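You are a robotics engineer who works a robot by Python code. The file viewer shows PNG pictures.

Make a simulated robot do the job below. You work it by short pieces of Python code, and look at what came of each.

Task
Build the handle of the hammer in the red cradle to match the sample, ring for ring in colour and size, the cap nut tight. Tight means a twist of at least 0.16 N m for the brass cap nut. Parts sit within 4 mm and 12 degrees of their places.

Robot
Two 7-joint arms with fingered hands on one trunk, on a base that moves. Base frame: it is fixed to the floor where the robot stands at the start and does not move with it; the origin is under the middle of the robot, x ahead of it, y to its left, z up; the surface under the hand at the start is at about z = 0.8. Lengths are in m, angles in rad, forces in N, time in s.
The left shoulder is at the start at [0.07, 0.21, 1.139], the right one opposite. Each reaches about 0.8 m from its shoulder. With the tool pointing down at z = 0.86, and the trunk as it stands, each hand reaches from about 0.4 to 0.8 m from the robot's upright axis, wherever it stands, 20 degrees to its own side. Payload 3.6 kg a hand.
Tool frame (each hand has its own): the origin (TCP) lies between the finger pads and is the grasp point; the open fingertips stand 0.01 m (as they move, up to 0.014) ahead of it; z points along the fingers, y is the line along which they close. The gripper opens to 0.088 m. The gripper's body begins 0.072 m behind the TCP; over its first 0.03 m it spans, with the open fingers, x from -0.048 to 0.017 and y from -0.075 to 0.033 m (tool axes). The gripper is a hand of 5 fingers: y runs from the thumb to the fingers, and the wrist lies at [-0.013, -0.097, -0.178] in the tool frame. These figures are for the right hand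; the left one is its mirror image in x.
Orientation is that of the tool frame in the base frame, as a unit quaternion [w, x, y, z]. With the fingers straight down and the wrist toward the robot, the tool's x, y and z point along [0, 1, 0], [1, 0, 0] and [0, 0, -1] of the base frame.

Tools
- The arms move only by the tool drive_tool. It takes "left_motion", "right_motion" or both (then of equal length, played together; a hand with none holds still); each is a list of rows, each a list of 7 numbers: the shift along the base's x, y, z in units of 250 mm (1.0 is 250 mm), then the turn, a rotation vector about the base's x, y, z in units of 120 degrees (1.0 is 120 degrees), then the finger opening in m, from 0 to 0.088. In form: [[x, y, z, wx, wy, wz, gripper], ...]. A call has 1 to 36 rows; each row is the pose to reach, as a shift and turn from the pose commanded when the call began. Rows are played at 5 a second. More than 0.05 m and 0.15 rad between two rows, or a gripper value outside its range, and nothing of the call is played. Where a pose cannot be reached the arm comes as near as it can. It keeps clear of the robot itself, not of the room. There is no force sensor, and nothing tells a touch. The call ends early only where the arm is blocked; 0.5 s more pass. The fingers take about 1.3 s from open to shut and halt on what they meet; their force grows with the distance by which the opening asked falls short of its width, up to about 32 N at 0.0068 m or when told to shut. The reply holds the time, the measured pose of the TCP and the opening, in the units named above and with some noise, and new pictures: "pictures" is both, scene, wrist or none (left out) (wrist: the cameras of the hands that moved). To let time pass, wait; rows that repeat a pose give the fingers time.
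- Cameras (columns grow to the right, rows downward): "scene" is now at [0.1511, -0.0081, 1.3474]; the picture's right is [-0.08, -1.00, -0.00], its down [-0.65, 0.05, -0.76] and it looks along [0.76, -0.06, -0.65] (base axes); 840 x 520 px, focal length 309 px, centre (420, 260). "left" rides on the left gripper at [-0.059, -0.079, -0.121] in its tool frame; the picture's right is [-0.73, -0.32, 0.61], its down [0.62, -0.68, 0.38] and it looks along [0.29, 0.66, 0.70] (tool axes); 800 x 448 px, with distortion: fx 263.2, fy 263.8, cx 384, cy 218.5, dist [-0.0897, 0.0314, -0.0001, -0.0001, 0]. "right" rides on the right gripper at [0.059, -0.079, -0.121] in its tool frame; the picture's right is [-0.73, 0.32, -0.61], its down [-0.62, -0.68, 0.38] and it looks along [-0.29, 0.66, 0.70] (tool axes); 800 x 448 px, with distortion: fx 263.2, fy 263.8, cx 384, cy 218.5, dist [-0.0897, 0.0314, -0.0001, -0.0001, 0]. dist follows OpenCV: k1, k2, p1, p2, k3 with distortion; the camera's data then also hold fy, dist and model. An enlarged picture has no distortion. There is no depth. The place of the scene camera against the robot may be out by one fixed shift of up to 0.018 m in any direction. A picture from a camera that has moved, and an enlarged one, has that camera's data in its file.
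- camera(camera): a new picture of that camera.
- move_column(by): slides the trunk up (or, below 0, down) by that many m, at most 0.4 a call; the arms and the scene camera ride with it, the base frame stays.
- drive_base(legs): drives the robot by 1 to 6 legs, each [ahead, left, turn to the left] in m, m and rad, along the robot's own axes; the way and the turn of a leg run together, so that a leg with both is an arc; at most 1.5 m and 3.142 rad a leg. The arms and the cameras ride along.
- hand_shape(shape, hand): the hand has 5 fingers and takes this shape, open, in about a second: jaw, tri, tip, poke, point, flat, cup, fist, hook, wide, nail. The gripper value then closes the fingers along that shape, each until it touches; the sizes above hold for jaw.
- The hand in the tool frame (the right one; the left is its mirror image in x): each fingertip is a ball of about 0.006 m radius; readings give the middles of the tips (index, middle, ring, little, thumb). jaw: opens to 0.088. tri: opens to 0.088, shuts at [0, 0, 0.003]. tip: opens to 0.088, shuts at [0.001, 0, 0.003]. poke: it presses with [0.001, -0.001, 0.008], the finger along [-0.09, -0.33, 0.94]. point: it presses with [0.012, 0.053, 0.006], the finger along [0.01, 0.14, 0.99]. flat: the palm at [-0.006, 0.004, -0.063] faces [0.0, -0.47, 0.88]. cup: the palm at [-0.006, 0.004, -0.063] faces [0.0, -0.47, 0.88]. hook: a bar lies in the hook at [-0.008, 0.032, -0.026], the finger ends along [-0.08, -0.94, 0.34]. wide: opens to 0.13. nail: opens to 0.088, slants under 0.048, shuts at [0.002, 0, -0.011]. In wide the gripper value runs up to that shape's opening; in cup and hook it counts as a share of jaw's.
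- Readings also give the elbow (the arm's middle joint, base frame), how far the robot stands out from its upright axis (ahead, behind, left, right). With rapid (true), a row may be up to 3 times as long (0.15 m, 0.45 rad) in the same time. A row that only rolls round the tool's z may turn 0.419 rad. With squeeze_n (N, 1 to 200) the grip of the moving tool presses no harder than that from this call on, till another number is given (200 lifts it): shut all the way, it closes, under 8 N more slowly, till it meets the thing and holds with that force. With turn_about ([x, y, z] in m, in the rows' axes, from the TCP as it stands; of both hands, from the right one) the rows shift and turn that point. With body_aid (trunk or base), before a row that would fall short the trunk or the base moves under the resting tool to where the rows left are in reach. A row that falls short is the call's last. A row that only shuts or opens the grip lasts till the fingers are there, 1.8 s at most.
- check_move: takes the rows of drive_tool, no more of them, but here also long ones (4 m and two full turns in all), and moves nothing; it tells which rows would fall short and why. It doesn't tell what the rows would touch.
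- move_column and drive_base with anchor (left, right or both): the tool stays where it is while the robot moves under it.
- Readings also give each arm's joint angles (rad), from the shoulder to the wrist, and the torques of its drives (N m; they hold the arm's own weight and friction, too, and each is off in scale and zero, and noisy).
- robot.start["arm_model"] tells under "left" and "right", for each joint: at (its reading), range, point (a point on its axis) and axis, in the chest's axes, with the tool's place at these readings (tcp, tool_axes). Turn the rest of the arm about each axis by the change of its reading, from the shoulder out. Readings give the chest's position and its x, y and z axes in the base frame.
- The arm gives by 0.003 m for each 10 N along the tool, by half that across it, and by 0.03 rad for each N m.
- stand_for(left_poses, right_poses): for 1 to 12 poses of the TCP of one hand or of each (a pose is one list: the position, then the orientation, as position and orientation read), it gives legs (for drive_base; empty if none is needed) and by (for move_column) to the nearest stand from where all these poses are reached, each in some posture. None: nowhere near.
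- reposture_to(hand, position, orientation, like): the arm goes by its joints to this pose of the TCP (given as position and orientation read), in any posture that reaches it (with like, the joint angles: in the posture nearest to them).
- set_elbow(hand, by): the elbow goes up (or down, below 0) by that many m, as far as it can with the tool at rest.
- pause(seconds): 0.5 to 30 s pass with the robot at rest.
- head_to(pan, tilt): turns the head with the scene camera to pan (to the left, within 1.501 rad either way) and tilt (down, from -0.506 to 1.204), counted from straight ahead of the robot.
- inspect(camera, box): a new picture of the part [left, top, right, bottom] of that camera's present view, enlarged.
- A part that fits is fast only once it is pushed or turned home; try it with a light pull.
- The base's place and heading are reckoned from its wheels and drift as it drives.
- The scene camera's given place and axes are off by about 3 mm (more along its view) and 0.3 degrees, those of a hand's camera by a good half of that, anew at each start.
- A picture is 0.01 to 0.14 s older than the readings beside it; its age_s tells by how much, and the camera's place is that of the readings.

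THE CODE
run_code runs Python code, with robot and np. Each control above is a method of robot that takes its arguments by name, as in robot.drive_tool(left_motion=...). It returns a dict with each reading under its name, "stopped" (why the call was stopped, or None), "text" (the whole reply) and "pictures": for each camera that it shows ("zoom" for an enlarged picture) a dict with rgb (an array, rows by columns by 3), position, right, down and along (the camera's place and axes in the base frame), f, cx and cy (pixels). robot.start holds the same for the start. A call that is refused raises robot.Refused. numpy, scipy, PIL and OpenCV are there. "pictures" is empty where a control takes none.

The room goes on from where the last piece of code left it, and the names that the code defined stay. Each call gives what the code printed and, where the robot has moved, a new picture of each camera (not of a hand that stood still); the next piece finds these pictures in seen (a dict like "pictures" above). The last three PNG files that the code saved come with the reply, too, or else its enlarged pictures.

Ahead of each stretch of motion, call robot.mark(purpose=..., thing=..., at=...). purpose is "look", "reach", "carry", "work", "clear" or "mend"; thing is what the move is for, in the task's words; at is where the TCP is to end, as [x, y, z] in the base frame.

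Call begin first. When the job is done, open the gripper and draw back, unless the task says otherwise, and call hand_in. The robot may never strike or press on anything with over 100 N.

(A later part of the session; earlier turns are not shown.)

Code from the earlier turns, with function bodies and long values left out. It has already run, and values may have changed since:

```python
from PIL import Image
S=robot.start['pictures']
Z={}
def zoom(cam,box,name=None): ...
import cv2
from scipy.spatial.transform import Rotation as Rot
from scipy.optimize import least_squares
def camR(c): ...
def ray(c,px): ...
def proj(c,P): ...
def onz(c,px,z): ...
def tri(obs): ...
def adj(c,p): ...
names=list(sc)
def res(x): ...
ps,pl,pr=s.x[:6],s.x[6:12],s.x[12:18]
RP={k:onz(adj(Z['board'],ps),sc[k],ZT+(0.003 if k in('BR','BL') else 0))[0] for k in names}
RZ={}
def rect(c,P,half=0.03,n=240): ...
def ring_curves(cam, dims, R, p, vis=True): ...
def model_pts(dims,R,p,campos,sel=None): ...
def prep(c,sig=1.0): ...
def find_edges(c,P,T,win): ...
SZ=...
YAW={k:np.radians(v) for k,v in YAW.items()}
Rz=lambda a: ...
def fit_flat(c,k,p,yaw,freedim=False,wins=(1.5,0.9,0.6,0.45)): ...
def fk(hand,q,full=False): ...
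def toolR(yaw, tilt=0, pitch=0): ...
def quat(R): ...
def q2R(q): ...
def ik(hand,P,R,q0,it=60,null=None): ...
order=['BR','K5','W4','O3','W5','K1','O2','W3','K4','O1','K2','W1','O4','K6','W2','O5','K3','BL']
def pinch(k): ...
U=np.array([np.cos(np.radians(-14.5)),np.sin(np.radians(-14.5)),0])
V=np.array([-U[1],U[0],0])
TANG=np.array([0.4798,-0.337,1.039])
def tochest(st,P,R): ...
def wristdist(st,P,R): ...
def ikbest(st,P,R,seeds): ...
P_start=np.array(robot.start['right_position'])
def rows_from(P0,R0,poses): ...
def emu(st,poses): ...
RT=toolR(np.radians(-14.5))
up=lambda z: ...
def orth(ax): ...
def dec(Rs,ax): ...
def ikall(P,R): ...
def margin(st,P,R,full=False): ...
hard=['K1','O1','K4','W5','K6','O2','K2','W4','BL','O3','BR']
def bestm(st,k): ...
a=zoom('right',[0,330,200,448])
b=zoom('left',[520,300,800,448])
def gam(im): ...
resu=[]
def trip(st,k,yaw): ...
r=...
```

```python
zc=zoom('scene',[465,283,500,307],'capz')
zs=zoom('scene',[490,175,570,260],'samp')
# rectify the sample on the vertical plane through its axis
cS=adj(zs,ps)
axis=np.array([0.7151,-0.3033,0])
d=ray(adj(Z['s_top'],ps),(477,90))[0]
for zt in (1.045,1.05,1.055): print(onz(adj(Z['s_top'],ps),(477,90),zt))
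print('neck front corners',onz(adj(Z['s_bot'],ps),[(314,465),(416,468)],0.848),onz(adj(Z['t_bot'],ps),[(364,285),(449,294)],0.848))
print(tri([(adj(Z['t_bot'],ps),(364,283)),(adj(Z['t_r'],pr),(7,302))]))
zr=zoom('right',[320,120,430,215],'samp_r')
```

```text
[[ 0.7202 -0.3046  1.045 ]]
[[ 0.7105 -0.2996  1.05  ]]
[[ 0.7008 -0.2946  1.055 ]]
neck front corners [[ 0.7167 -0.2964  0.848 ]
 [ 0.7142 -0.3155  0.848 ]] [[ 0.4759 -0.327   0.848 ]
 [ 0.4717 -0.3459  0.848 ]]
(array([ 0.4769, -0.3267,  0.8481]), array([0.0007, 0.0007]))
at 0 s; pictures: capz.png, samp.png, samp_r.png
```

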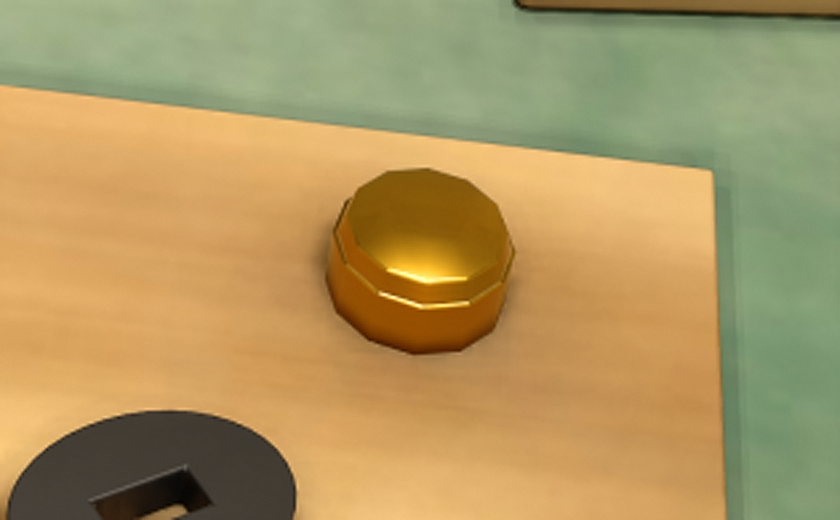

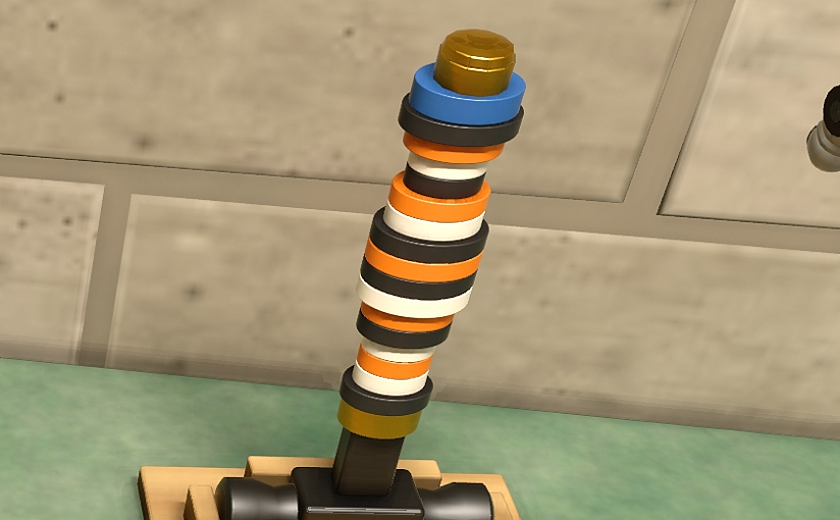

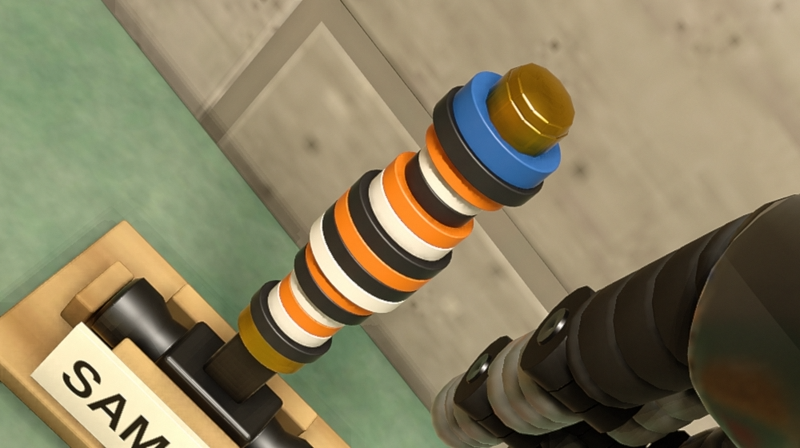

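```python
DIM=dict(S=[0.01378,0.01087,0.0078,0.0075,0.00345],M=[0.0173,0.0134,0.0078,0.0075,0.00345],L=[0.02078,0.01575,0.0078,0.0075,0.00345],BR=[0.0159,0.01245,0.0118,0.0075,0.00345],BL=[0.01873,0.01478,0.0098,0.0075,0.00345])
print(order,[SZ[k] for k in order])
def stack_overlay(c,axis,yaw,z0,ks,th=0.008):
    im=np.ascontiguousarray(c['rgb']).copy(); z=z0
    for k in ks:
        a,b=DIM[SZ[k]][:2]; h={'BR':0.012,'BL':0.010}.get(k,th)
        E,T,N=ring_curves(None,DIM[SZ[k]],None,None); R=Rz(yaw)
        P=E@R.T+[axis[0],axis[1],z+h/2]; f=((c['position']-P)*(N@R.T)).sum(1)
        for u in proj(c,P[f>0]): cv2.circle(im,(int(u[0]*16),int(u[1]*16)),16,(0,255,0),-1,cv2.LINE_AA,4)
        z+=h
    return im
print(tri([(cS,(480,41)),(adj(zr,pr),(544,92))]))
im=stack_overlay(cS,(0.7205,-0.3055),np.radians(82.5),0.879,order)
Image.fromarray(im[:,250:650]).resize((800,1040),Image.LANCZOS).save('a.png')
cc=adj(zc,ps)
print('cap',onz(cc,[(425,168),(430,283),(347,222),(510,232)],0.828),onz(cc,[(420,353),(326,272)],0.8122))
```

```text
['BR', 'K5', 'W4', 'O3', 'W5', 'K1', 'O2', 'W3', 'K4', 'O1', 'K2', 'W1', 'O4', 'K6', 'W2', 'O5', 'K3', 'BL'] ['BR', 'M', 'S', 'S', 'S', 'M', 'M', 'L', 'L', 'L', 'L', 'M', 'M', 'S', 'S', 'M', 'L', 'BL']
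(array([ 0.7185, -0.3048,  1.0458]), array([0.0005, 0.0005]))
cap [[ 0.6292 -0.1919  0.828 ]
 [ 0.6072 -0.1873  0.828 ]
 [ 0.6197 -0.1783  0.828 ]
 [ 0.6159 -0.2009  0.828 ]] [[ 0.6082 -0.1882  0.8122]
 [ 0.6247 -0.1783  0.8122]]
at 0 s; pictures: a.png
```

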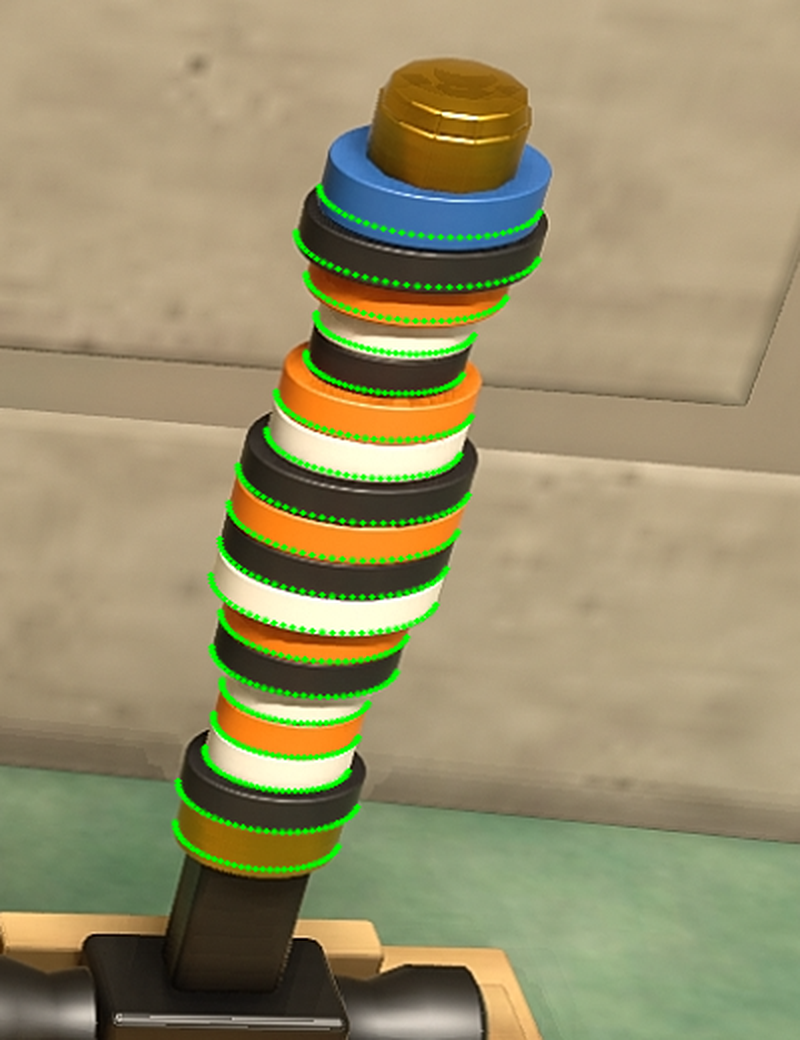

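```python
robot.mark(purpose='look',thing='floor on the left, where the robot will stand',at=list(P_start))
r=robot.head_to(pan=1.25,tilt=0.95)
print(r['text'])
c=r['pictures']['scene']; im=c['rgb'].copy()
for z,col in ((0.1,(255,0,0)),):
    pts=np.array([[0.24,0.22,z],[0.24,-0.22,z],[-0.27,-0.22,z],[-0.27,0.22,z]])@Rz(0.1).T+[0.155,0.25,0]
    dense=np.vstack([np.linspace(pts[i],pts[(i+1)%4],30) for i in range(4)])
    for u in proj(c,dense):
        if abs(u).max()<2000: cv2.circle(im,(int(u[0]),int(u[1])),2,col,-1)
Image.fromarray(im).save('a.png')
```

```text
time_s: 1.9
left_position: [0.5303, 0.2066, 1.1286]
left_orientation: [-0.001, 0.707, 0.707, -0.001]
left_finger_gap: 0.0876
left_shape: jaw
left_fingertips: [[-0.0044, 0.049, 0.0022], [0.009, 0.0498, 0.0033], [0.0231, 0.0511, 0.0001], [0.0363, 0.0482, -0.0155], [0.0004, -0.0502, 0.0007]]
left_joint angles: [2.073, 0.934, -1.653, 1.888, 1.426, -1.412, 0.97]
left_joint torques: [12.32, -3.2, 4.78, -1.71, -0.39, 0.29, 0.03]
left_elbow: [0.2507, 0.4392, 1.2347]
right_position: [0.4777, -0.3069, 1.1141]
right_orientation: [-0.001, 0.707, 0.707, 0.001]
right_finger_gap: 0.0876
right_shape: jaw
right_fingertips: [[0.0058, 0.0494, 0.0012], [-0.009, 0.0502, 0.0032], [-0.0227, 0.0495, 0.0001], [-0.0361, 0.0476, -0.0158], [0.0, -0.0502, 0.0012]]
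right_joint angles: [-0.145, 2.168, 0.347, 2.04, 1.745, -0.929, 0.747]
right_joint torques: [8.96, 8.08, 4.14, -4.06, -0.27, 0.6, -0.03]
right_elbow: [0.122, -0.46, 1.3145]
trunk travel left (down, up): [-0.675, 0.265]
robot x, y, heading: [0.0021, -0.0026, -0.006]
stands out: [0.594, 0.267, 0.507, 0.538]
chest position: [0.0019, 0.0005, 1.1387]
chest axes: [[1.0, 0.0, -0.0023], [0.0, 1.0, 0.0002], [0.0023, -0.0002, 1.0]]
head pan, tilt: [1.248, 0.948]
at 2 s; pictures: scene, a.png
```

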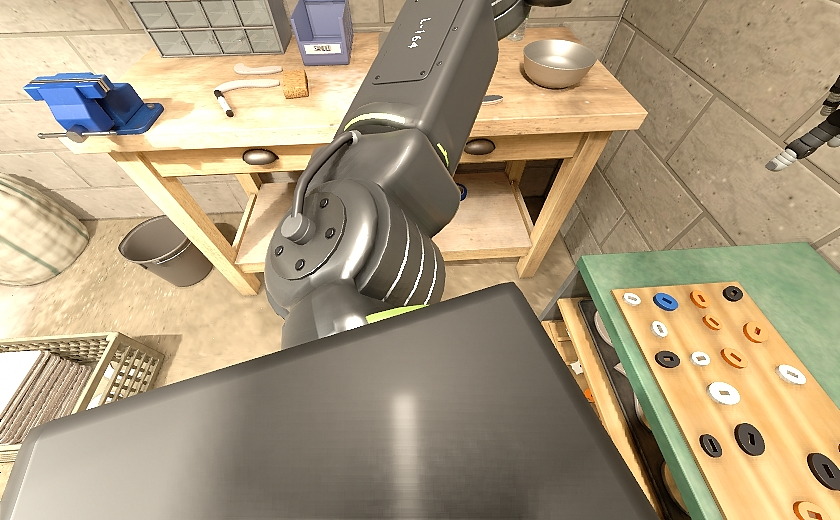

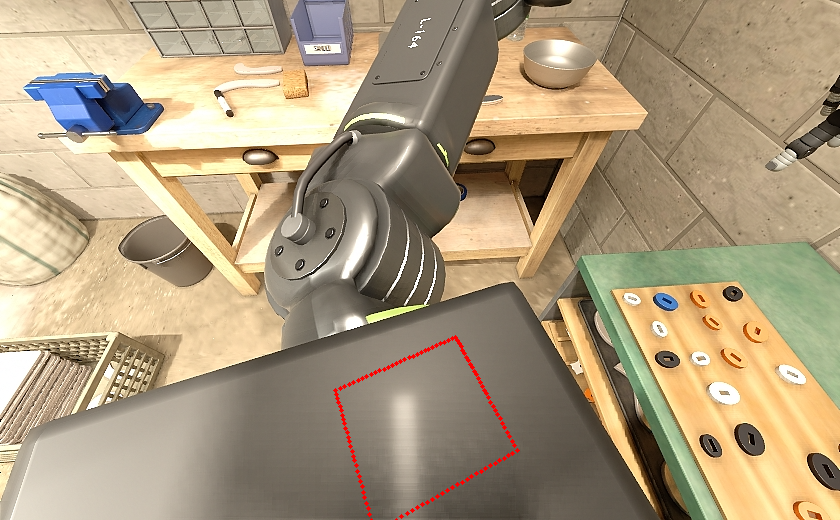

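```python
print('crate',onz(c,[(165,355),(155,385)],0.0),[onz(c,(118,333),z) for z in (0.2,0.3,0.4)])
print('bench',onz(c,[(645,113),(60,140)],0.8),onz(c,[(258,294),(525,278)],0),'knob',onz(c,[(259,160)],0.7))
print('vise',onz(c,[(75,135)],0.83))
l=S['left']; print('left cam floor seen',onz(l,[(430,447),(460,400),(600,447)],0))
```

```text
crate [[-0.8312  0.8525  0.    ]
 [-0.8528  0.7289  0.    ]] [array([[-0.8775,  0.8873,  0.2   ]]), array([[-0.7925,  0.8155,  0.3   ]]), array([[-0.7075,  0.7436,  0.4   ]])]
bench [[ 1.0564  0.7532  0.8   ]
 [-0.6613  1.1798  0.8   ]] [[-0.4402  1.0395  0.    ]
 [ 0.8469  0.7048  0.    ]] knob [[-0.1494  1.0513  0.7   ]]
vise [[-0.587   1.1313  0.83  ]]
left cam floor seen [[0.4157 0.9302 0.    ]
 [0.5205 0.7084 0.    ]
 [0.2434 0.3284 0.    ]]
at 2 s; pictures: none, as the robot has not moved
```

```python
robot.mark(purpose='reach',thing='stand within reach of all rings and the hammer',at=[0.661,-0.008,1.274])
r=robot.move_column(by=0.16); print(r['stopped'],r['right_position'],r['chest position'])
r=robot.drive_base(legs=[[0.160,0.246,0.1]]); print(r['stopped'],r['robot x, y, heading'])
r=robot.head_to(pan=-0.75,tilt=1.0); print(r['text']); last=r
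```

```text
None [0.4781, -0.3068, 1.2744] [0.0028, -0.0004, 1.2985]
None [0.1451, 0.2513, 0.11]
time_s: 9.3
left_position: [0.6496, 0.5113, 1.2889]
left_orientation: [-0.002, 0.667, 0.745, -0.002]
left_finger_gap: 0.0876
left_shape: jaw
left_fingertips: [[-0.0044, 0.049, 0.0022], [0.009, 0.0498, 0.0033], [0.0231, 0.0511, 0.0001], [0.0363, 0.0482, -0.0155], [0.0004, -0.0502, 0.0007]]
left_joint angles: [2.072, 0.935, -1.648, 1.89, 1.426, -1.415, 0.97]
left_joint torques: [12.33, -3.11, 4.86, -1.48, -0.38, 0.31, 0.05]
left_elbow: [0.3486, 0.7118, 1.3952]
right_position: [0.6544, -0.0047, 1.2741]
right_orientation: [-0.001, 0.668, 0.744, -0.001]
right_finger_gap: 0.0876
right_shape: jaw
right_fingertips: [[0.0058, 0.0494, 0.0012], [-0.009, 0.0502, 0.0032], [-0.0227, 0.0495, 0.0001], [-0.0361, 0.0476, -0.0158], [0.0, -0.0502, 0.0012]]
right_joint angles: [-0.143, 2.166, 0.346, 2.042, 1.744, -0.93, 0.749]
right_joint torques: [8.88, 8.18, 4.17, -4.02, -0.26, 0.58, -0.03]
right_elbow: [0.3204, -0.193, 1.4728]
trunk travel left (down, up): [-0.835, 0.105]
robot x, y, heading: [0.145, 0.2513, 0.11]
stands out: [0.594, 0.267, 0.506, 0.538]
chest position: [0.1484, 0.2486, 1.299]
chest axes: [[0.9942, 0.108, -0.0023], [-0.108, 0.9942, 0.0003], [0.0023, 0.0, 1.0]]
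head pan, tilt: [-0.749, 0.998]
at 9 s; pictures: scene, right, left
```

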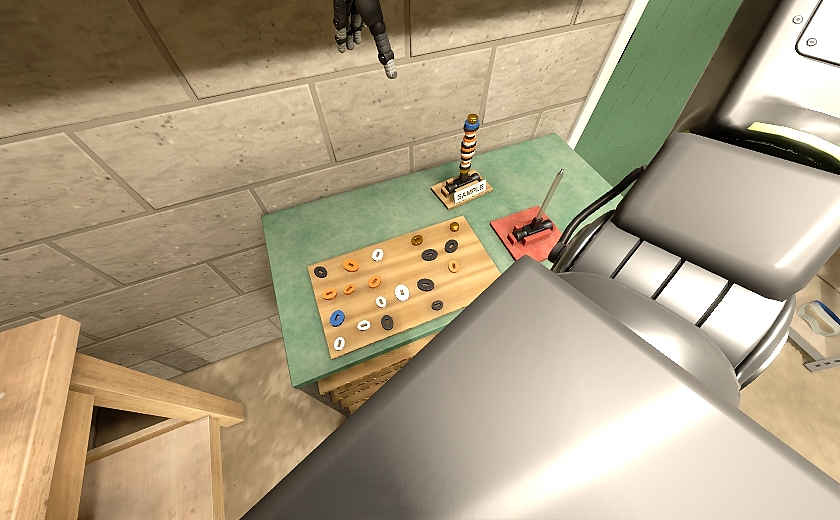

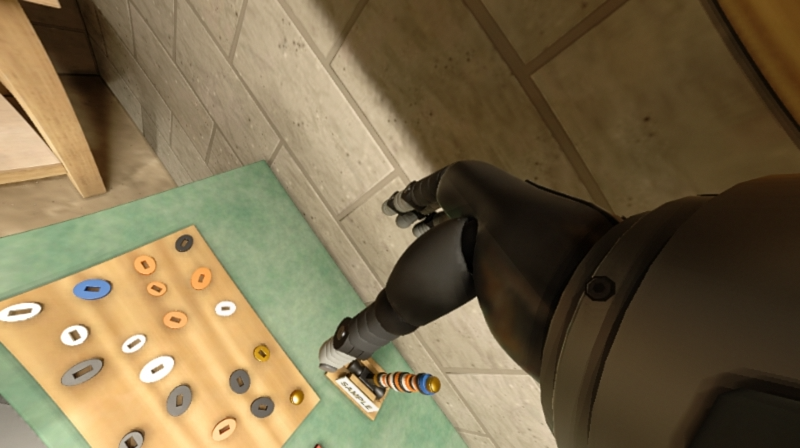

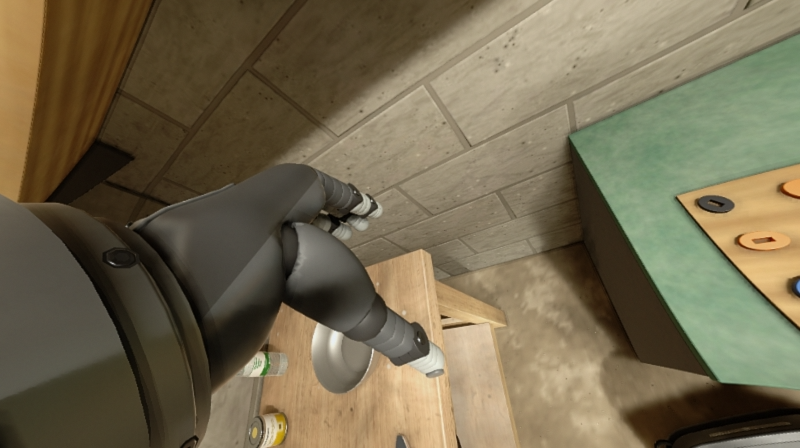

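```python
def zoom_at(cam,base,P,fac=6,name=None):
    u=proj(base,P)[0]; H,W=base['rgb'].shape[:2]; w=W/fac/2;h=H/fac/2
    x0=np.clip(u[0]-w,0,W-2*w);y0=np.clip(u[1]-h,0,H-2*h)
    return zoom(cam,[round(x0),round(y0),round(x0+2*w),round(y0+2*h)],name)
def inview(c,P,m=14):
    q=(P-c['position'])@camR(c).T
    if q[2]<0.02 or np.hypot(q[0],q[1])/q[2]>1.9: return False
    u=proj(c,P)[0]; H,W=c['rgb'].shape[:2]; return m<u[0]<W-m and m<u[1]<H-m
S2=dict(seen)
print({k:{a:b for a,b in v.items() if a in('position','along')} for k,v in S2.items()})
RZ2={k:{cam:zoom_at(cam,S2[cam],RP[k]) for cam in ('scene','right') if inview(S2[cam],RP[k])} for k in names}
def sheet(tiles,n=6):
    while len(tiles)%n: tiles.append(tiles[0]*0)
    return np.vstack([np.hstack(tiles[i:i+n]) for i in range(0,len(tiles),n)])
for cam,fn in (('scene','a.png'),('right','b.png')):
    tiles=[]
    for k in names:
        if cam in RZ2[k]:
            t=rect(RZ2[k][cam],RP[k],n=180).copy(); cv2.putText(t,k,(5,20),0,0.6,(255,0,0),2); cv2.circle(t,(90,90),2,(0,255,0),-1); tiles.append(t)
    Image.fromarray(sheet(tiles)).save(fn)
zt2=zoom_at('scene',S2['scene'],TANG-up(0.015),12,'t2')
def onplane(c,px,n,d0):
    d=ray(c,px); t=(d0-c['position']@n)/(d@n); return c['position']+d*t[:,None]
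print('shelf at wall',onplane(S2['left'],[(155,0),(60,150),(130,158)],U,0.93),onplane(S2['right'],[(700,0),(795,160)],U,0.93), ray(S2['left'],[(45,5),(22,190)]))
```

```text
{'scene': {'position': array([0.2623, 0.2063, 1.4809]), 'along': array([ 0.432 , -0.3238, -0.8418])}, 'right': {'position': array([0.5692, 0.0438, 1.3955]), 'along': array([ 0.682 , -0.2173, -0.6983])}, 'left': {'position': array([0.5776, 0.4444, 1.4111]), 'along': array([ 0.6202,  0.3587, -0.6976])}}
shelf at wall [[1.1307 0.6576 1.4854]
 [1.2608 1.1607 1.531 ]
 [1.2386 1.0751 1.4224]] [[ 0.9448 -0.0612  1.4807]
 [ 0.9035 -0.2209  1.4767]] [[0.8416 0.4891 0.229 ]
 [0.5996 0.7903 0.126 ]]
at 9 s; pictures: a.png, b.png, t2.png
```

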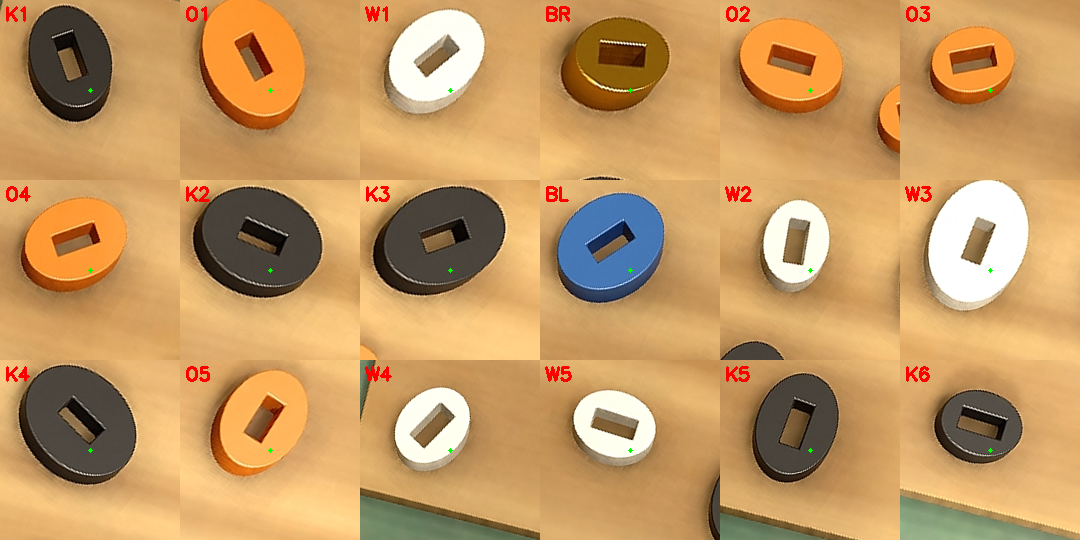

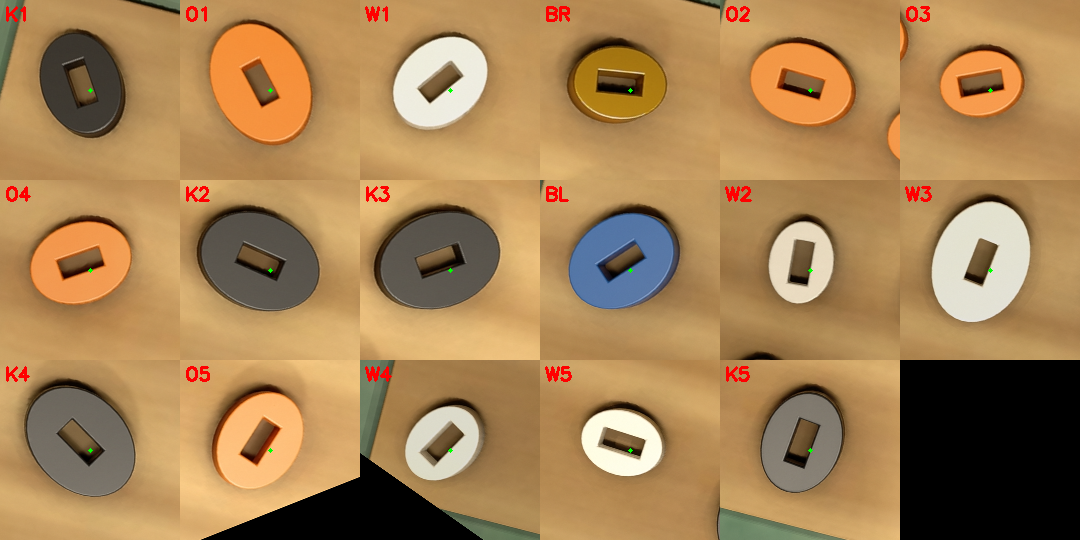

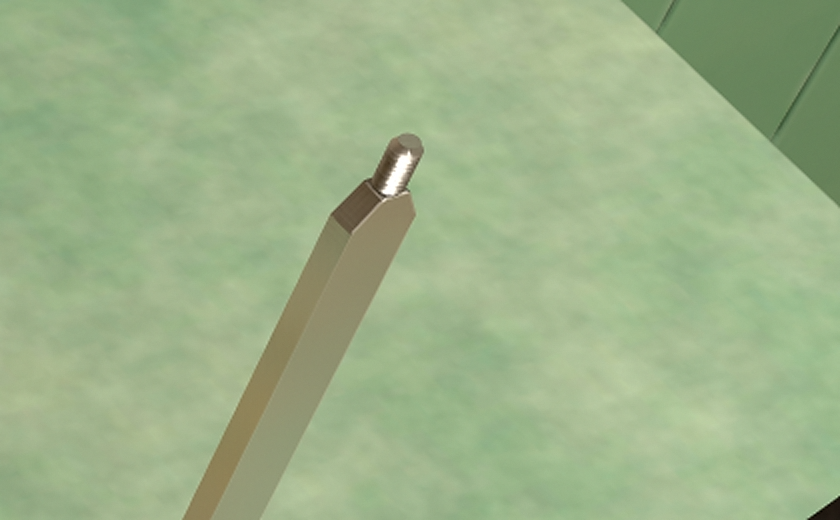

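```python
ZB=0.8122
TH={k:{'BR':0.012,'BL':0.010}.get(k,0.008) for k in names}
for k in names: RP[k][2]=ZB+TH[k]
def meas(c,k,p,yaw,wins=(3,2,1.2,0.8,0.5)):
    p2,y2,d,e=fit_flat(c,k,p,yaw,False,wins)
    return proj(c,p2)[0],y2,e,p2
OBS=[]  # (view id, cam kind, camera dict, ring, pixel, yaw)
for k in names:
    for vid,cam,c,off in [('s1','scene',RZ[k].get('scene'),None),('r1','right',RZ[k].get('right'),None),('l1','left',RZ[k].get('left'),None),('s2','scene',RZ2[k].get('scene'),[0.0105,0.006,0]),('r2','right',RZ2[k].get('right'),[0.002,0.003,0])]:
        if c is None: continue
        if off is None:
            u=proj(adj(c,dict(scene=ps,right=pr,left=pl)[cam]),RP[k]); p=onz(c,u,RP[k][2])[0]
        else: p=RP[k]+off
        u,y,e,p2=meas(c,k,p,YAW[k])
        if e<0.06: OBS.append((vid,cam,c,k,u,y))
        else: print('skip',vid,k,round(e,3))
print(len(OBS))
def mount(c,mp,noise=None):
    # mp: shift and turn in the camera's own axes
    M=camR(c); p=np.r_[M.T@mp[:3],M.T@mp[3:6]]
    if noise is not None: p=p+noise
    return adj(c,p)
def lite(c): return {k:v for k,v in c.items() if k not in('rgb','_g')}
TOBS=[('s1','scene',Z['t_top'],(470,98)),('r1','right',Z['t_r'],(585,177)),('s2','scene',zt2,(408,142))]
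vids=['s1','r1','l1','s2','r2']
def unpack(x):
    return dict(scene=x[0:6],right=x[6:12],left=x[12:18]),x[18:21],x[21:24],x[24],x[25:28],x[28:64].reshape(-1,2),x[64:].reshape(-1,6)
def res(x):
    mp,shift,drift,zb,T,xy,nz=unpack(x); out=[]
    def cam(vid,kind,c):
        n=nz[vids.index(vid)].copy()
        if kind=='scene': n[:3]+=Rz(0.11 if vid=='s2' else 0)@shift
        return mount(lite(c),mp[kind],n)
    def w(vid,P): return Rz(drift[2])@(P-[0.6,0,0])+[0.6+drift[0],drift[1],0] if vid[1]=='1' else P
    for vid,kind,c,k,u,y in OBS:
        P=np.r_[xy[names.index(k)],zb+TH[k]]; out+=list((proj(cam(vid,kind,c),w(vid,P))[0]-u)/(c['f']*0.0003))
    for vid,kind,c,u in TOBS: out+=list((proj(cam(vid,kind,c),w(vid,T))[0]-u)/(c['f']*0.0003))
    out+=list(mp['scene']/[.002,.002,.004,.004,.004,.004])
    for h in('right','left'): out+=list(mp[h]/([.0015]*3+[.0025]*3))
    out+=list(shift/0.009)+list(drift/[.01,.01,.01])+list((nz/([.0003]*3+[.001]*3)).ravel())
    return np.array(out)
x0=np.r_[np.zeros(24),ZB,TANG,np.array([RP[k][:2] for k in names]).ravel(),np.zeros(30)]
s=least_squares(res,x0,x_scale=1e-3,loss='soft_l1',f_scale=2)
sd=np.sqrt(np.diag(np.linalg.inv(s.jac.T@s.jac)))
print(s.cost,len(s.fun)); 
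for a_,b_ in zip(unpack(s.x)[:5],unpack(sd)[:5]): print(a_,'+-',b_)
BA=unpack(s.x); print(BA[6])
```

```text
skip l1 K1 0.147
skip r2 K1 0.159
skip s1 O1 0.152
skip r1 BR 0.121
skip l1 BR 0.121
skip s2 BR 0.133
skip r1 O3 0.089
skip r1 O4 0.078
skip r1 K2 0.109
skip l1 K2 0.065
skip l1 K3 0.084
skip r2 K3 0.141
skip r1 K4 0.084
skip l1 K4 0.079
skip r2 K4 0.096
skip s1 O5 0.093
skip r1 O5 0.077
skip l1 K5 0.073
skip r2 K5 0.146
63
7.40799140539556 186
{'scene': array([ 0.0004, -0.0004,  0.0037,  0.0015,  0.0023,  0.0023]), 'right': array([ 0.0007,  0.0003, -0.    , -0.0015, -0.0012, -0.0015]), 'left': array([-0.0004,  0.0004,  0.0004,  0.0015,  0.0001, -0.0018])} +- {'scene': array([0.0015, 0.0017, 0.0024, 0.0013, 0.0017, 0.0015]), 'right': array([0.0013, 0.0012, 0.0011, 0.0014, 0.0015, 0.0015]), 'left': array([0.0012, 0.0012, 0.0012, 0.0018, 0.0015, 0.0017])}
[-0.0065  0.0009 -0.0059] +- [0.0019 0.0019 0.0028]
[-0.0007 -0.002  -0.003 ] +- [0.001  0.0012 0.0011]
0.809863365187888 +- 0.0019382544509720914
[ 0.4829 -0.3376  1.0364] +- [0.0017 0.0026 0.0016]
[[ 0.      0.      0.      0.0002 -0.0002  0.0002]
 [-0.     -0.      0.0001 -0.0004  0.0006 -0.0002]
 [ 0.      0.     -0.     -0.0003 -0.0002  0.    ]
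 [-0.     -0.     -0.     -0.0002  0.0003 -0.0004]
 [ 0.      0.     -0.      0.0003 -0.0002  0.0002]]
at 9 s; pictures: none, as the robot has not moved
```

```python
ZB=BA[3]; TANG=BA[4].copy(); MP=dict(BA[0]); SHIFT=BA[1].copy()
for i,k in enumerate(names):
    RP[k]=np.r_[BA[5][i],ZB+TH[k]]
    ys=[o[5]-(BA[2][2] if o[0][1]=='1' else 0) for o in OBS if o[3]==k]; YAW[k]=float(np.median(ys))
    print(k,RP[k],np.round(np.degrees(ys),1))
CP=[np.array(last['right_position']),q2R(last['right_orientation']),0.088]
LOG=[]
def pose(r): return np.array(r['right_position']),q2R(r['right_orientation'])
def bez(ctrl,n=200):
    ctrl=np.array(ctrl,float); t=np.linspace(0,1,n)[:,None,None]; c=np.repeat(ctrl[None],n,0)
    while c.shape[1]>1: c=c[:,:-1]*(1-t)+c[:,1:]*t
    return c[:,0]
def smooth(x): x=np.clip(x,0,1); return x*x*(3-2*x)
def timed(P,Rs,G,vmax=0.042,wmax=0.135,acc=0.014,v0=0.004,v1=0.003,vlim=None):
    # P,Rs,G dense path -> rows with gentle start and end
    P=np.array(P); dP=np.linalg.norm(np.diff(P,axis=0),axis=1); dR=(Rs[1:]*Rs[:-1].inv()).magnitude()
    ds=np.maximum(np.maximum(dP,dR*vmax/wmax),1e-9); s_=np.r_[0,np.cumsum(ds)]
    v=np.full(len(P),vmax) if vlim is None else np.minimum(vmax,vlim); v[0]=min(v[0],v0); v[-1]=min(v[-1],v1)
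    for i in range(1,len(v)): v[i]=min(v[i],np.sqrt(v[i-1]**2+2*acc*ds[i-1]))
    for i in range(len(v)-2,-1,-1): v[i]=min(v[i],np.sqrt(v[i+1]**2+2*acc*ds[i]))
    t=np.r_[0,np.cumsum(2*ds/(v[1:]+v[:-1]))]; n=max(1,int(np.ceil(t[-1]))); ti=np.linspace(0,t[-1],n+1)[1:]
    f=np.interp(ti,t,np.arange(len(P))); out=[]
    for a in f:
        i=min(int(a),len(P)-2); w=a-i
        out.append((P[i]*(1-w)+P[i+1]*w,(Rot.from_rotvec((Rs[i+1]*Rs[i].inv()).as_rotvec()*w)*Rs[i]).as_matrix(),float(G[i]*(1-w)+G[i+1]*w)))
    return out
def path(ctrl,R1,g1=None,rw=(0,1),gw=(0,0.6),start=None,**kw):
    P0,R0,g0=start or CP; g1=g0 if g1 is None else g1
    P=bez([P0]+list(ctrl)); t=np.linspace(0,1,len(P))
    rv=Rot.from_matrix(R1@R0.T).as_rotvec()
    Rs=Rot.from_rotvec(smooth((t-rw[0])/(rw[1]-rw[0]))[:,None]*rv)*Rot.from_matrix(R0)
    G=g0+(g1-g0)*smooth((t-gw[0])/(gw[1]-gw[0]))
    return timed(P,Rs,G,**kw)
def check(poses):
    r=robot.check_move(right_motion=rows_from(CP[0],CP[1],poses)); t=r['text'].split('\n')[0]
    return ('every row' in t),t
def play(poses,chk=True,**kw):
    global last
    if chk:
        ok,t=check(poses)
        if not ok: raise RuntimeError(t)
    r=robot.drive_tool(right_motion=[[float(x) for x in row] for row in rows_from(CP[0],CP[1],poses)],**kw)
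    CP[:]=[poses[-1][0].copy(),poses[-1][1].copy(),poses[-1][2]]; last=r; LOG.append({k:v for k,v in r.items() if k!='pictures'})
    P,R=pose(r)
    print(f"t={r['time_s']} rows={len(poses)} P={P} errP={(P-CP[0])*1000} errR={Rot.from_matrix(R@CP[1].T).as_rotvec()} gap={r['right_finger_gap']} stop={r['stopped']}")
    if r['stopped']: print(r['text']); raise RuntimeError('stopped')
    return r
robot.mark(purpose='reach',thing='brass ferrule ring',at=list(RP['BR']))
r=robot.hand_shape(shape='tri',hand='right'); print(r['right_fingertips'],r['right_finger_gap'],r['right_position'])
k='BR'
tr=path([RP[k]+up(0.15),RP[k]+up(0.05)],toolR(pinch(k)),0.040)
r=play(tr,pictures='both'); print(r['text'])
```

```text
K1 [0.713  0.1671 0.8179] [19.2 19.3 20.3]
O1 [0.6845 0.0976 0.8179] [28.  27.5 27.7 27.7]
W1 [0.6706 0.0269 0.8179] [-50.6 -51.7 -51.3 -51.5 -50.8]
BR [ 0.6471 -0.0807  0.8219] [84.6 83.9]
O2 [0.646  0.1775 0.8179] [74.6 74.9 74.1 74.1]
O3 [0.6289 0.1346 0.8179] [-79.3 -78.7 -79.1 -79.5]
O4 [0.6099 0.0752 0.8179] [-70.6 -71.1 -70.9 -70.3]
K2 [ 0.592  -0.0796  0.8179] [66.5 65.6 66.2]
K3 [ 0.5799 -0.1416  0.8179] [-71.2 -70.3 -71.2]
BL [0.5806 0.193  0.8199] [-57.2 -57.4 -57.1 -55.9]
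W2 [0.555  0.0919 0.8179] [-10.6  -9.6  -9.8  -8.8]
W3 [0.5456 0.0395 0.8179] [-21.8 -21.7 -21.2 -21.1 -21.2]
K4 [ 0.5291 -0.019   0.8179] [45.3 44.5]
O5 [ 0.5283 -0.1062  0.8179] [-32.5 -32.9 -32.8]
W4 [0.5263 0.2174 0.8179] [-44.6 -44.6 -44.8 -44.2]
W5 [0.5301 0.1541 0.8179] [73.4 72.1 73.  71.7]
K5 [0.5051 0.1081 0.8179] [-20.8 -19. ]
K6 [ 0.4706 -0.0078  0.8179] [72.8 70.5 71.3]
[[0.0064, 0.0489, 0.0021], [-0.0069, 0.0498, 0.0027], [-0.0202, -0.0067, -0.0413], [-0.0295, -0.0081, -0.0471], [0.0, -0.0502, 0.0012]] 0.0862 [0.6543, -0.0047, 1.2742]
Traceback (most recent call last):
  File "code27", line 52, in <module>
    r=play(tr,pictures='both'); print(r['text'])
  File "code27", line 41, in play
    if not ok: raise RuntimeError(t)
               ^^^^^^^^^^^^^^^^^^^^^
RuntimeError: right hand would fall short: row 12, 13 (row 12: joint 1 at its end (1 is at the shoulder); short by 0.024 m and 0.017 rad; another posture of the arm reaches the last pose; with body_aid the robot looks for a place from which the rows are in reach)
at 10 s; pictures: scene
```

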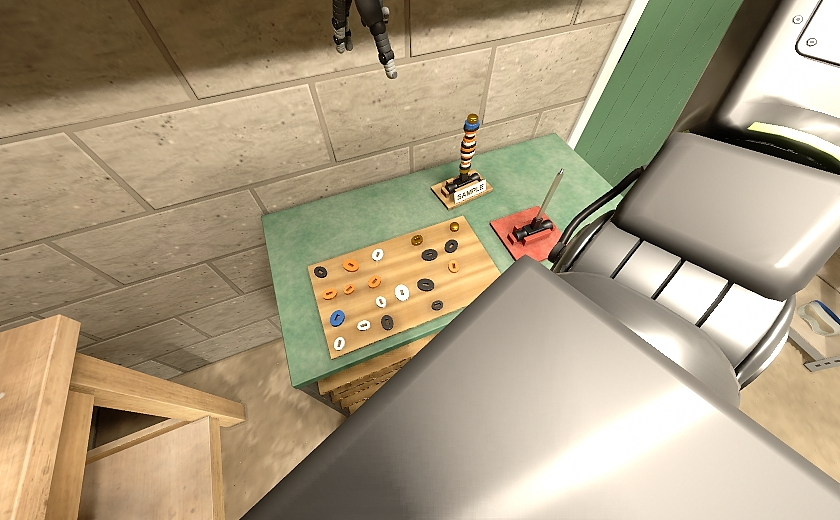

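```python
def chest(r): return np.array(r['chest position']),np.array(r['chest axes']).T
def sols(P,R,r=None):
    cp,cR=chest(r or last); o=ikall(cR.T@(P-cp),cR.T@R)
    if o is None: return None
    Q,M,El=o; ok=M.min(1)>0.0
    return Q[ok],M[ok].min(1),El[ok]@cR.T+cp
for nm,P,R in [('BRh',RP['BR']+up(0.05),toolR(pinch('BR'))),('T',TANG+up(0.01),RT),('W5',RP['W5'],toolR(pinch('W5'))),('O5',RP['O5'],toolR(pinch('O5')))]:
    Q,M,El=sols(P,R); print(nm)
    for i in range(0,len(Q),4): print('  ',np.round(Q[i],2),round(M[i],2),np.round(El[i],2))
```

```text
BRh
   [ 1.28  1.23 -2.07  1.79 -2.83  0.64 -1.51] 0.03 [ 0.38 -0.22  1.25]
   [ 0.61  1.25 -1.26  1.79 -2.74  0.72 -1.84] 0.12 [ 0.35 -0.23  1.2 ]
   [ 0.15  1.13 -0.64  1.79 -2.7   0.81 -2.14] 0.17 [ 0.31 -0.22  1.16]
   [-0.04  0.94 -0.3   1.79 -2.69  0.91 -2.4 ] 0.17 [ 0.28 -0.19  1.11]
   [-0.1   0.73 -0.07  1.79 -2.72  1.   -2.65] 0.14 [ 0.27 -0.15  1.07]
   [-0.1   0.52  0.11  1.79 -2.77  1.09 -2.89] 0.1 [ 0.26 -0.11  1.03]
   [ 1.34 -0.34  2.15  1.79  2.74  1.05  1.31] 0.07 [0.51 0.16 1.21]
   [ 1.51 -0.2   2.37  1.79  2.7   0.96  1.07] 0.16 [0.53 0.12 1.26]
   [ 1.6   1.13 -2.5   1.79  0.21 -0.6   1.91] 0.06 [ 0.41 -0.2   1.28]
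   [ 1.13  1.25 -1.89  1.79  0.34 -0.66  1.54] 0.68 [ 0.37 -0.22  1.24]
   [ 0.46  1.23 -1.07  1.79  0.42 -0.74  1.22] 0.67 [ 0.34 -0.22  1.19]
   [ 0.08  1.08 -0.54  1.79  0.45 -0.83  0.93] 0.58 [ 0.3  -0.21  1.14]
   [-0.06  0.89 -0.24  1.79  0.45 -0.93  0.67] 0.48 [ 0.28 -0.18  1.1 ]
   [-0.1   0.67 -0.03  1.79  0.41 -1.02  0.43] 0.39 [ 0.26 -0.14  1.06]
   [-0.09  0.46  0.15  1.79  0.36 -1.11  0.19] 0.31 [ 0.26 -0.09  1.03]
   [-0.04  0.26  0.31  1.79  0.29 -1.18 -0.04] 0.23 [ 0.26 -0.04  1.  ]
   [ 0.05  0.06  0.48  1.79  0.2  -1.23 -0.27] 0.18 [0.28 0.02 1.  ]
   [ 0.16 -0.12  0.66  1.79  0.1  -1.27 -0.5 ] 0.15 [0.31 0.07 1.  ]
   [ 0.31 -0.27  0.88  1.79  0.   -1.28 -0.73] 0.13 [0.34 0.12 1.02]
   [ 0.5  -0.39  1.12  1.79 -0.1  -1.27 -0.97] 0.01 [0.38 0.15 1.05]
   [ 1.38 -0.31  2.21  1.79 -0.41 -1.03 -1.9 ] 0.1 [0.52 0.15 1.23]
   [ 1.54 -0.16  2.43  1.79 -0.44 -0.94 -2.14] 0.14 [0.54 0.11 1.27]
T
   [-0.91  2.52 -1.17  1.84  1.85  1.02  0.86] 0.05 [ 0.45 -0.13  1.43]
   [-0.65  2.43 -1.15  1.84  1.73  0.8   0.8 ] 0.13 [ 0.4  -0.16  1.46]
   [-0.38  2.34 -1.16  1.84  1.59  0.57  0.77] 0.22 [ 0.35 -0.18  1.48]
   [-0.08  2.26 -1.21  1.84  1.39  0.34  0.81] 0.31 [ 0.29 -0.2   1.47]
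   [ 0.26  2.19 -1.3   1.84  0.79  0.14  1.26] 0.37 [ 0.23 -0.22  1.45]
   [ 0.64  2.15 -1.44  1.84 -1.    0.17  2.9 ] 0.1 [ 0.19 -0.23  1.42]
   [-0.97  2.54 -1.18  1.84  1.88  1.07  0.88] 0.03 [ 0.46 -0.13  1.42]
   [-0.72  2.45 -1.15  1.84 -1.38 -0.85 -2.33] 0.11 [ 0.41 -0.15  1.46]
   [-0.45  2.36 -1.15  1.84 -1.52 -0.63 -2.37] 0.2 [ 0.36 -0.18  1.47]
   [-0.16  2.28 -1.19  1.84 -1.69 -0.4  -2.35] 0.29 [ 0.3  -0.2   1.47]
   [ 0.17  2.21 -1.28  1.84 -2.1  -0.18 -2.1 ] 0.36 [ 0.25 -0.22  1.46]
   [ 0.64  2.15 -1.44  1.84  2.14 -0.17 -0.24] 0.42 [ 0.19 -0.23  1.42]
   [ 1.04  2.14 -1.6   1.84  1.7  -0.39  0.04] 0.43 [ 0.15 -0.24  1.37]
   [ 1.44  2.16 -1.76  1.84  1.52 -0.62  0.06] 0.4 [ 0.12 -0.24  1.31]
   [ 1.8   2.22 -1.88  1.84  1.39 -0.84  0.02] 0.35 [ 0.11 -0.23  1.25]
   [ 2.12  2.29 -1.96  1.84  1.27 -1.06 -0.04] 0.27 [ 0.12 -0.22  1.19]
   [ 2.41  2.38 -1.99  1.84  1.14 -1.27 -0.13] 0.14 [ 0.14 -0.2   1.14]
   [-0.97  2.54 -1.18  1.84 -1.26 -1.07 -2.26] 0.03 [ 0.46 -0.13  1.42]
   [2.42 0.69 1.99 1.84 1.76 0.85 0.82] 0.54 [ 0.41 -0.15  1.46]
   [2.69 0.78 1.99 1.84 1.63 0.63 0.77] 0.28 [ 0.36 -0.18  1.47]
   [-0.66  0.74  1.15  1.84 -2.04  1.33  2.98] 0.02 [ 0.14 -0.19  1.13]
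   [1.93 0.52 1.92 1.84 2.01 1.28 0.97] 0.13 [ 0.49 -0.1   1.38]
   [2.17 0.6  1.97 1.84 1.88 1.07 0.88] 0.34 [ 0.46 -0.13  1.42]
   [ 2.42  0.69  1.99  1.84 -1.38 -0.85 -2.33] 0.54 [ 0.41 -0.15  1.46]
   [ 2.69  0.78  1.99  1.84 -1.52 -0.63 -2.37] 0.28 [ 0.36 -0.18  1.47]
   [-1.1   0.87  1.2   1.84  1.3  -1.01 -0.03] 0.06 [ 0.11 -0.22  1.21]
   [-0.8   0.79  1.16  1.84  1.17 -1.22 -0.11] 0.19 [ 0.13 -0.2   1.15]
   [ 1.82  0.49  1.89  1.84 -1.06 -1.39 -2.11] 0.03 [ 0.51 -0.09  1.35]
   [ 2.05  0.56  1.94  1.84 -1.2  -1.18 -2.22] 0.23 [ 0.48 -0.11  1.4 ]
W5
   [ 1.38  0.28 -2.56  1.96 -2.71  1.34 -0.42] 0.0 [0.53 0.01 1.22]
   [-0.06  0.42 -0.76  1.96  2.79  1.41 -1.86] 0.0 [ 0.25 -0.06  1.01]
   [-0.2   0.24 -0.55  1.96  2.69  1.32 -2.09] 0.09 [ 0.21 -0.02  1.  ]
   [-0.3   0.04 -0.37  1.96  2.61  1.21 -2.3 ] 0.21 [0.17 0.04 1.  ]
   [-0.37 -0.17 -0.21  1.96  2.55  1.08 -2.52] 0.23 [0.15 0.1  1.01]
   [-0.4  -0.4  -0.05  1.96  2.52  0.94 -2.75] 0.0 [0.14 0.16 1.03]
   [ 1.27  0.41 -2.4   1.96  0.36 -1.41  2.56] 0.01 [ 0.52 -0.03  1.19]
   [-0.17  0.29 -0.6   1.96 -0.43 -1.34  1.11] 0.07 [ 0.22 -0.03  1.  ]
   [-0.28  0.09 -0.41  1.96 -0.52 -1.24  0.89] 0.18 [0.18 0.02 1.  ]
   [-0.35 -0.12 -0.25  1.96 -0.58 -1.11  0.67] 0.28 [0.16 0.08 1.  ]
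   [-0.39 -0.34 -0.09  1.96 -0.62 -0.98  0.45] 0.06 [0.14 0.14 1.02]
O5
   [ 1.39  1.3  -2.51  1.59  0.26  0.31  0.75] 0.06 [ 0.36 -0.23  1.26]
   [ 0.59  1.39 -1.52  1.59 -0.55  0.34  1.4 ] 0.92 [ 0.32 -0.24  1.23]
   [-0.16  1.29 -0.59  1.59 -1.06  0.49  1.75] 0.92 [ 0.28 -0.24  1.19]
   [-0.36  1.11 -0.2   1.59 -1.36  0.68  1.88] 0.73 [ 0.24 -0.23  1.16]
   [-0.4   0.91  0.03  1.59 -1.57  0.88  1.91] 0.53 [ 0.22 -0.2   1.12]
   [-0.36  0.72  0.2   1.59 -1.75  1.08  1.88] 0.33 [ 0.21 -0.16  1.08]
   [-0.3   0.53  0.37  1.59 -1.92  1.28  1.83] 0.13 [ 0.21 -0.12  1.04]
   [1.38 0.25 2.5  1.59 1.99 1.35 0.12] 0.06 [ 0.53 -0.01  1.22]
   [ 0.33  1.38 -1.22  1.59  2.44 -0.37 -1.63] 0.43 [ 0.31 -0.24  1.22]
   [-0.24  1.24 -0.46  1.59  1.99 -0.53 -1.35] 0.87 [ 0.27 -0.24  1.19]
   [-0.38  1.06 -0.13  1.59  1.72 -0.73 -1.25] 0.68 [ 0.24 -0.22  1.15]
   [-0.39  0.86  0.07  1.59  1.52 -0.93 -1.24] 0.48 [ 0.22 -0.19  1.11]
   [-0.35  0.67  0.25  1.59  1.35 -1.13 -1.27] 0.28 [ 0.21 -0.15  1.07]
   [-0.27  0.49  0.41  1.59  1.18 -1.33 -1.33] 0.09 [ 0.21 -0.11  1.04]
at 10 s; pictures: none, as the robot has not moved
```

```python
last=r if 'right_joint angles' in r else last
cp,cR=chest(last); qn=np.array(last['right_joint angles'])
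Ph=RP['BR']+up(0.05); Rh=toolR(pinch('BR'))
Q,M,El=sols(Ph,Rh); i=np.argmin(np.abs(Q-[0.6,1.23,-1.25,1.79,0.4,-0.72,1.3]).sum(1)); qg=Q[i]; print(qg)
for t in np.linspace(0,1,9):
    p,A,pts,_=fk('right',qn+(qg-qn)*t,True); print(round(t,2),cR@p+cp,np.round((cR@A)[:,2],2),np.round(cR@pts[5]+cp,2))
for via in ([0.55,-0.2,1.15],[0.45,-0.25,1.15],[0.45,-0.35,1.15],[0.4,-0.3,1.2]):
    tr=path([via,Ph+up(0.1),Ph],Rh,0.04); print(via,len(tr),check(tr), np.round(min((p for p,_,_ in tr),key=lambda p:p[1]),3))
```

```text
[ 0.6142  1.2531 -1.2601  1.789   0.4003 -0.7181  1.2967]
0.0 [ 0.6522 -0.0048  1.2758] [ 0.  0. -1.] [ 0.56 -0.03  1.45]
0.12 [ 0.6672 -0.0729  1.2467] [ 0.04  0.02 -1.  ] [ 0.56 -0.08  1.42]
0.25 [ 0.6721 -0.1282  1.2039] [ 0.06  0.03 -1.  ] [ 0.56 -0.13  1.38]
0.38 [ 0.6708 -0.1658  1.1503] [ 0.07  0.04 -1.  ] [ 0.56 -0.16  1.32]
0.5 [ 0.6666 -0.1836  1.0901] [ 0.06  0.04 -1.  ] [ 0.56 -0.17  1.26]
0.62 [ 0.6617 -0.1814  1.0283] [ 0.04  0.04 -1.  ] [ 0.56 -0.17  1.2 ]
0.75 [ 0.657  -0.1611  0.9692] [ 0.02  0.03 -1.  ] [ 0.56 -0.15  1.15]
0.88 [ 0.6524 -0.1261  0.9163] [ 0.    0.02 -1.  ] [ 0.55 -0.12  1.09]
1.0 [ 0.6472 -0.0807  0.8718] [-0. -0. -1.] [ 0.55 -0.08  1.05]
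[0.55, -0.2, 1.15] 14 (True, 'every row is in reach') [ 0.608 -0.117  1.093]
[0.45, -0.25, 1.15] 15 (True, 'every row is in reach') [ 0.569 -0.137  1.081]
[0.45, -0.35, 1.15] 16 (True, 'every row is in reach') [ 0.563 -0.181  1.109]
[0.4, -0.3, 1.2] 16 (True, 'every row is in reach') [ 0.545 -0.158  1.115]
at 10 s; pictures: scene
```

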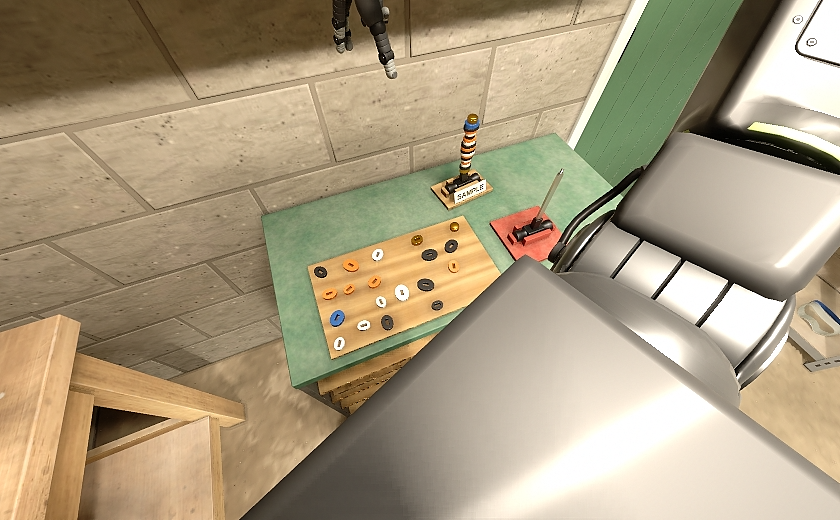

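```python
Ph=RP['BR']+up(0.06)
r=robot.reposture_to(hand='right',position=[float(x) for x in Ph],orientation=[float(x) for x in quat(Rh)],like=[float(x) for x in qg])
last=r; CP[:]=[Ph.copy(),Rh.copy(),0.088]; print(r['text'])
P,R=pose(r); print((P-Ph)*1000,Rot.from_matrix(R@Rh.T).as_rotvec())
```

```text
time_s: 13.5
left_position: [0.6496, 0.511, 1.289]
left_orientation: [-0.002, 0.667, 0.745, -0.001]
left_finger_gap: 0.0876
left_shape: jaw
left_fingertips: [[-0.0044, 0.049, 0.0022], [0.009, 0.0498, 0.0033], [0.0231, 0.0511, 0.0001], [0.0363, 0.0482, -0.0155], [0.0004, -0.0502, 0.0007]]
left_joint angles: [2.07, 0.935, -1.649, 1.892, 1.424, -1.414, 0.972]
left_joint torques: [12.3, -3.43, 4.82, -1.64, -0.41, 0.33, 0.03]
left_elbow: [0.3486, 0.7134, 1.3959]
right_position: [0.6469, -0.0809, 0.8818]
right_orientation: [-0.001, 0.742, 0.671, -0.001]
right_finger_gap: 0.0862
right_shape: tri
right_fingertips: [[0.0064, 0.0489, 0.0021], [-0.0069, 0.0498, 0.0027], [-0.0214, -0.006, -0.0455], [-0.0313, -0.0071, -0.052], [0.0, -0.0502, 0.0012]]
right_joint angles: [0.545, 1.269, -1.159, 1.826, 0.424, -0.745, 1.257]
right_joint torques: [8.24, 9.2, 4.37, 2.49, -0.33, 0.3, -0.01]
right_elbow: [0.3424, -0.2289, 1.2042]
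trunk travel left (down, up): [-0.835, 0.105]
robot x, y, heading: [0.145, 0.2513, 0.11]
stands out: [0.594, 0.267, 0.506, 0.564]
chest position: [0.1487, 0.2485, 1.2994]
chest axes: [[0.9942, 0.1079, -0.0023], [-0.1079, 0.9942, 0.0005], [0.0023, -0.0002, 1.0]]
head pan, tilt: [-0.749, 0.998]
[-0.2429 -0.1828 -0.0634] [0.0001 0.0028 0.0003]
at 14 s; pictures: scene, right
```

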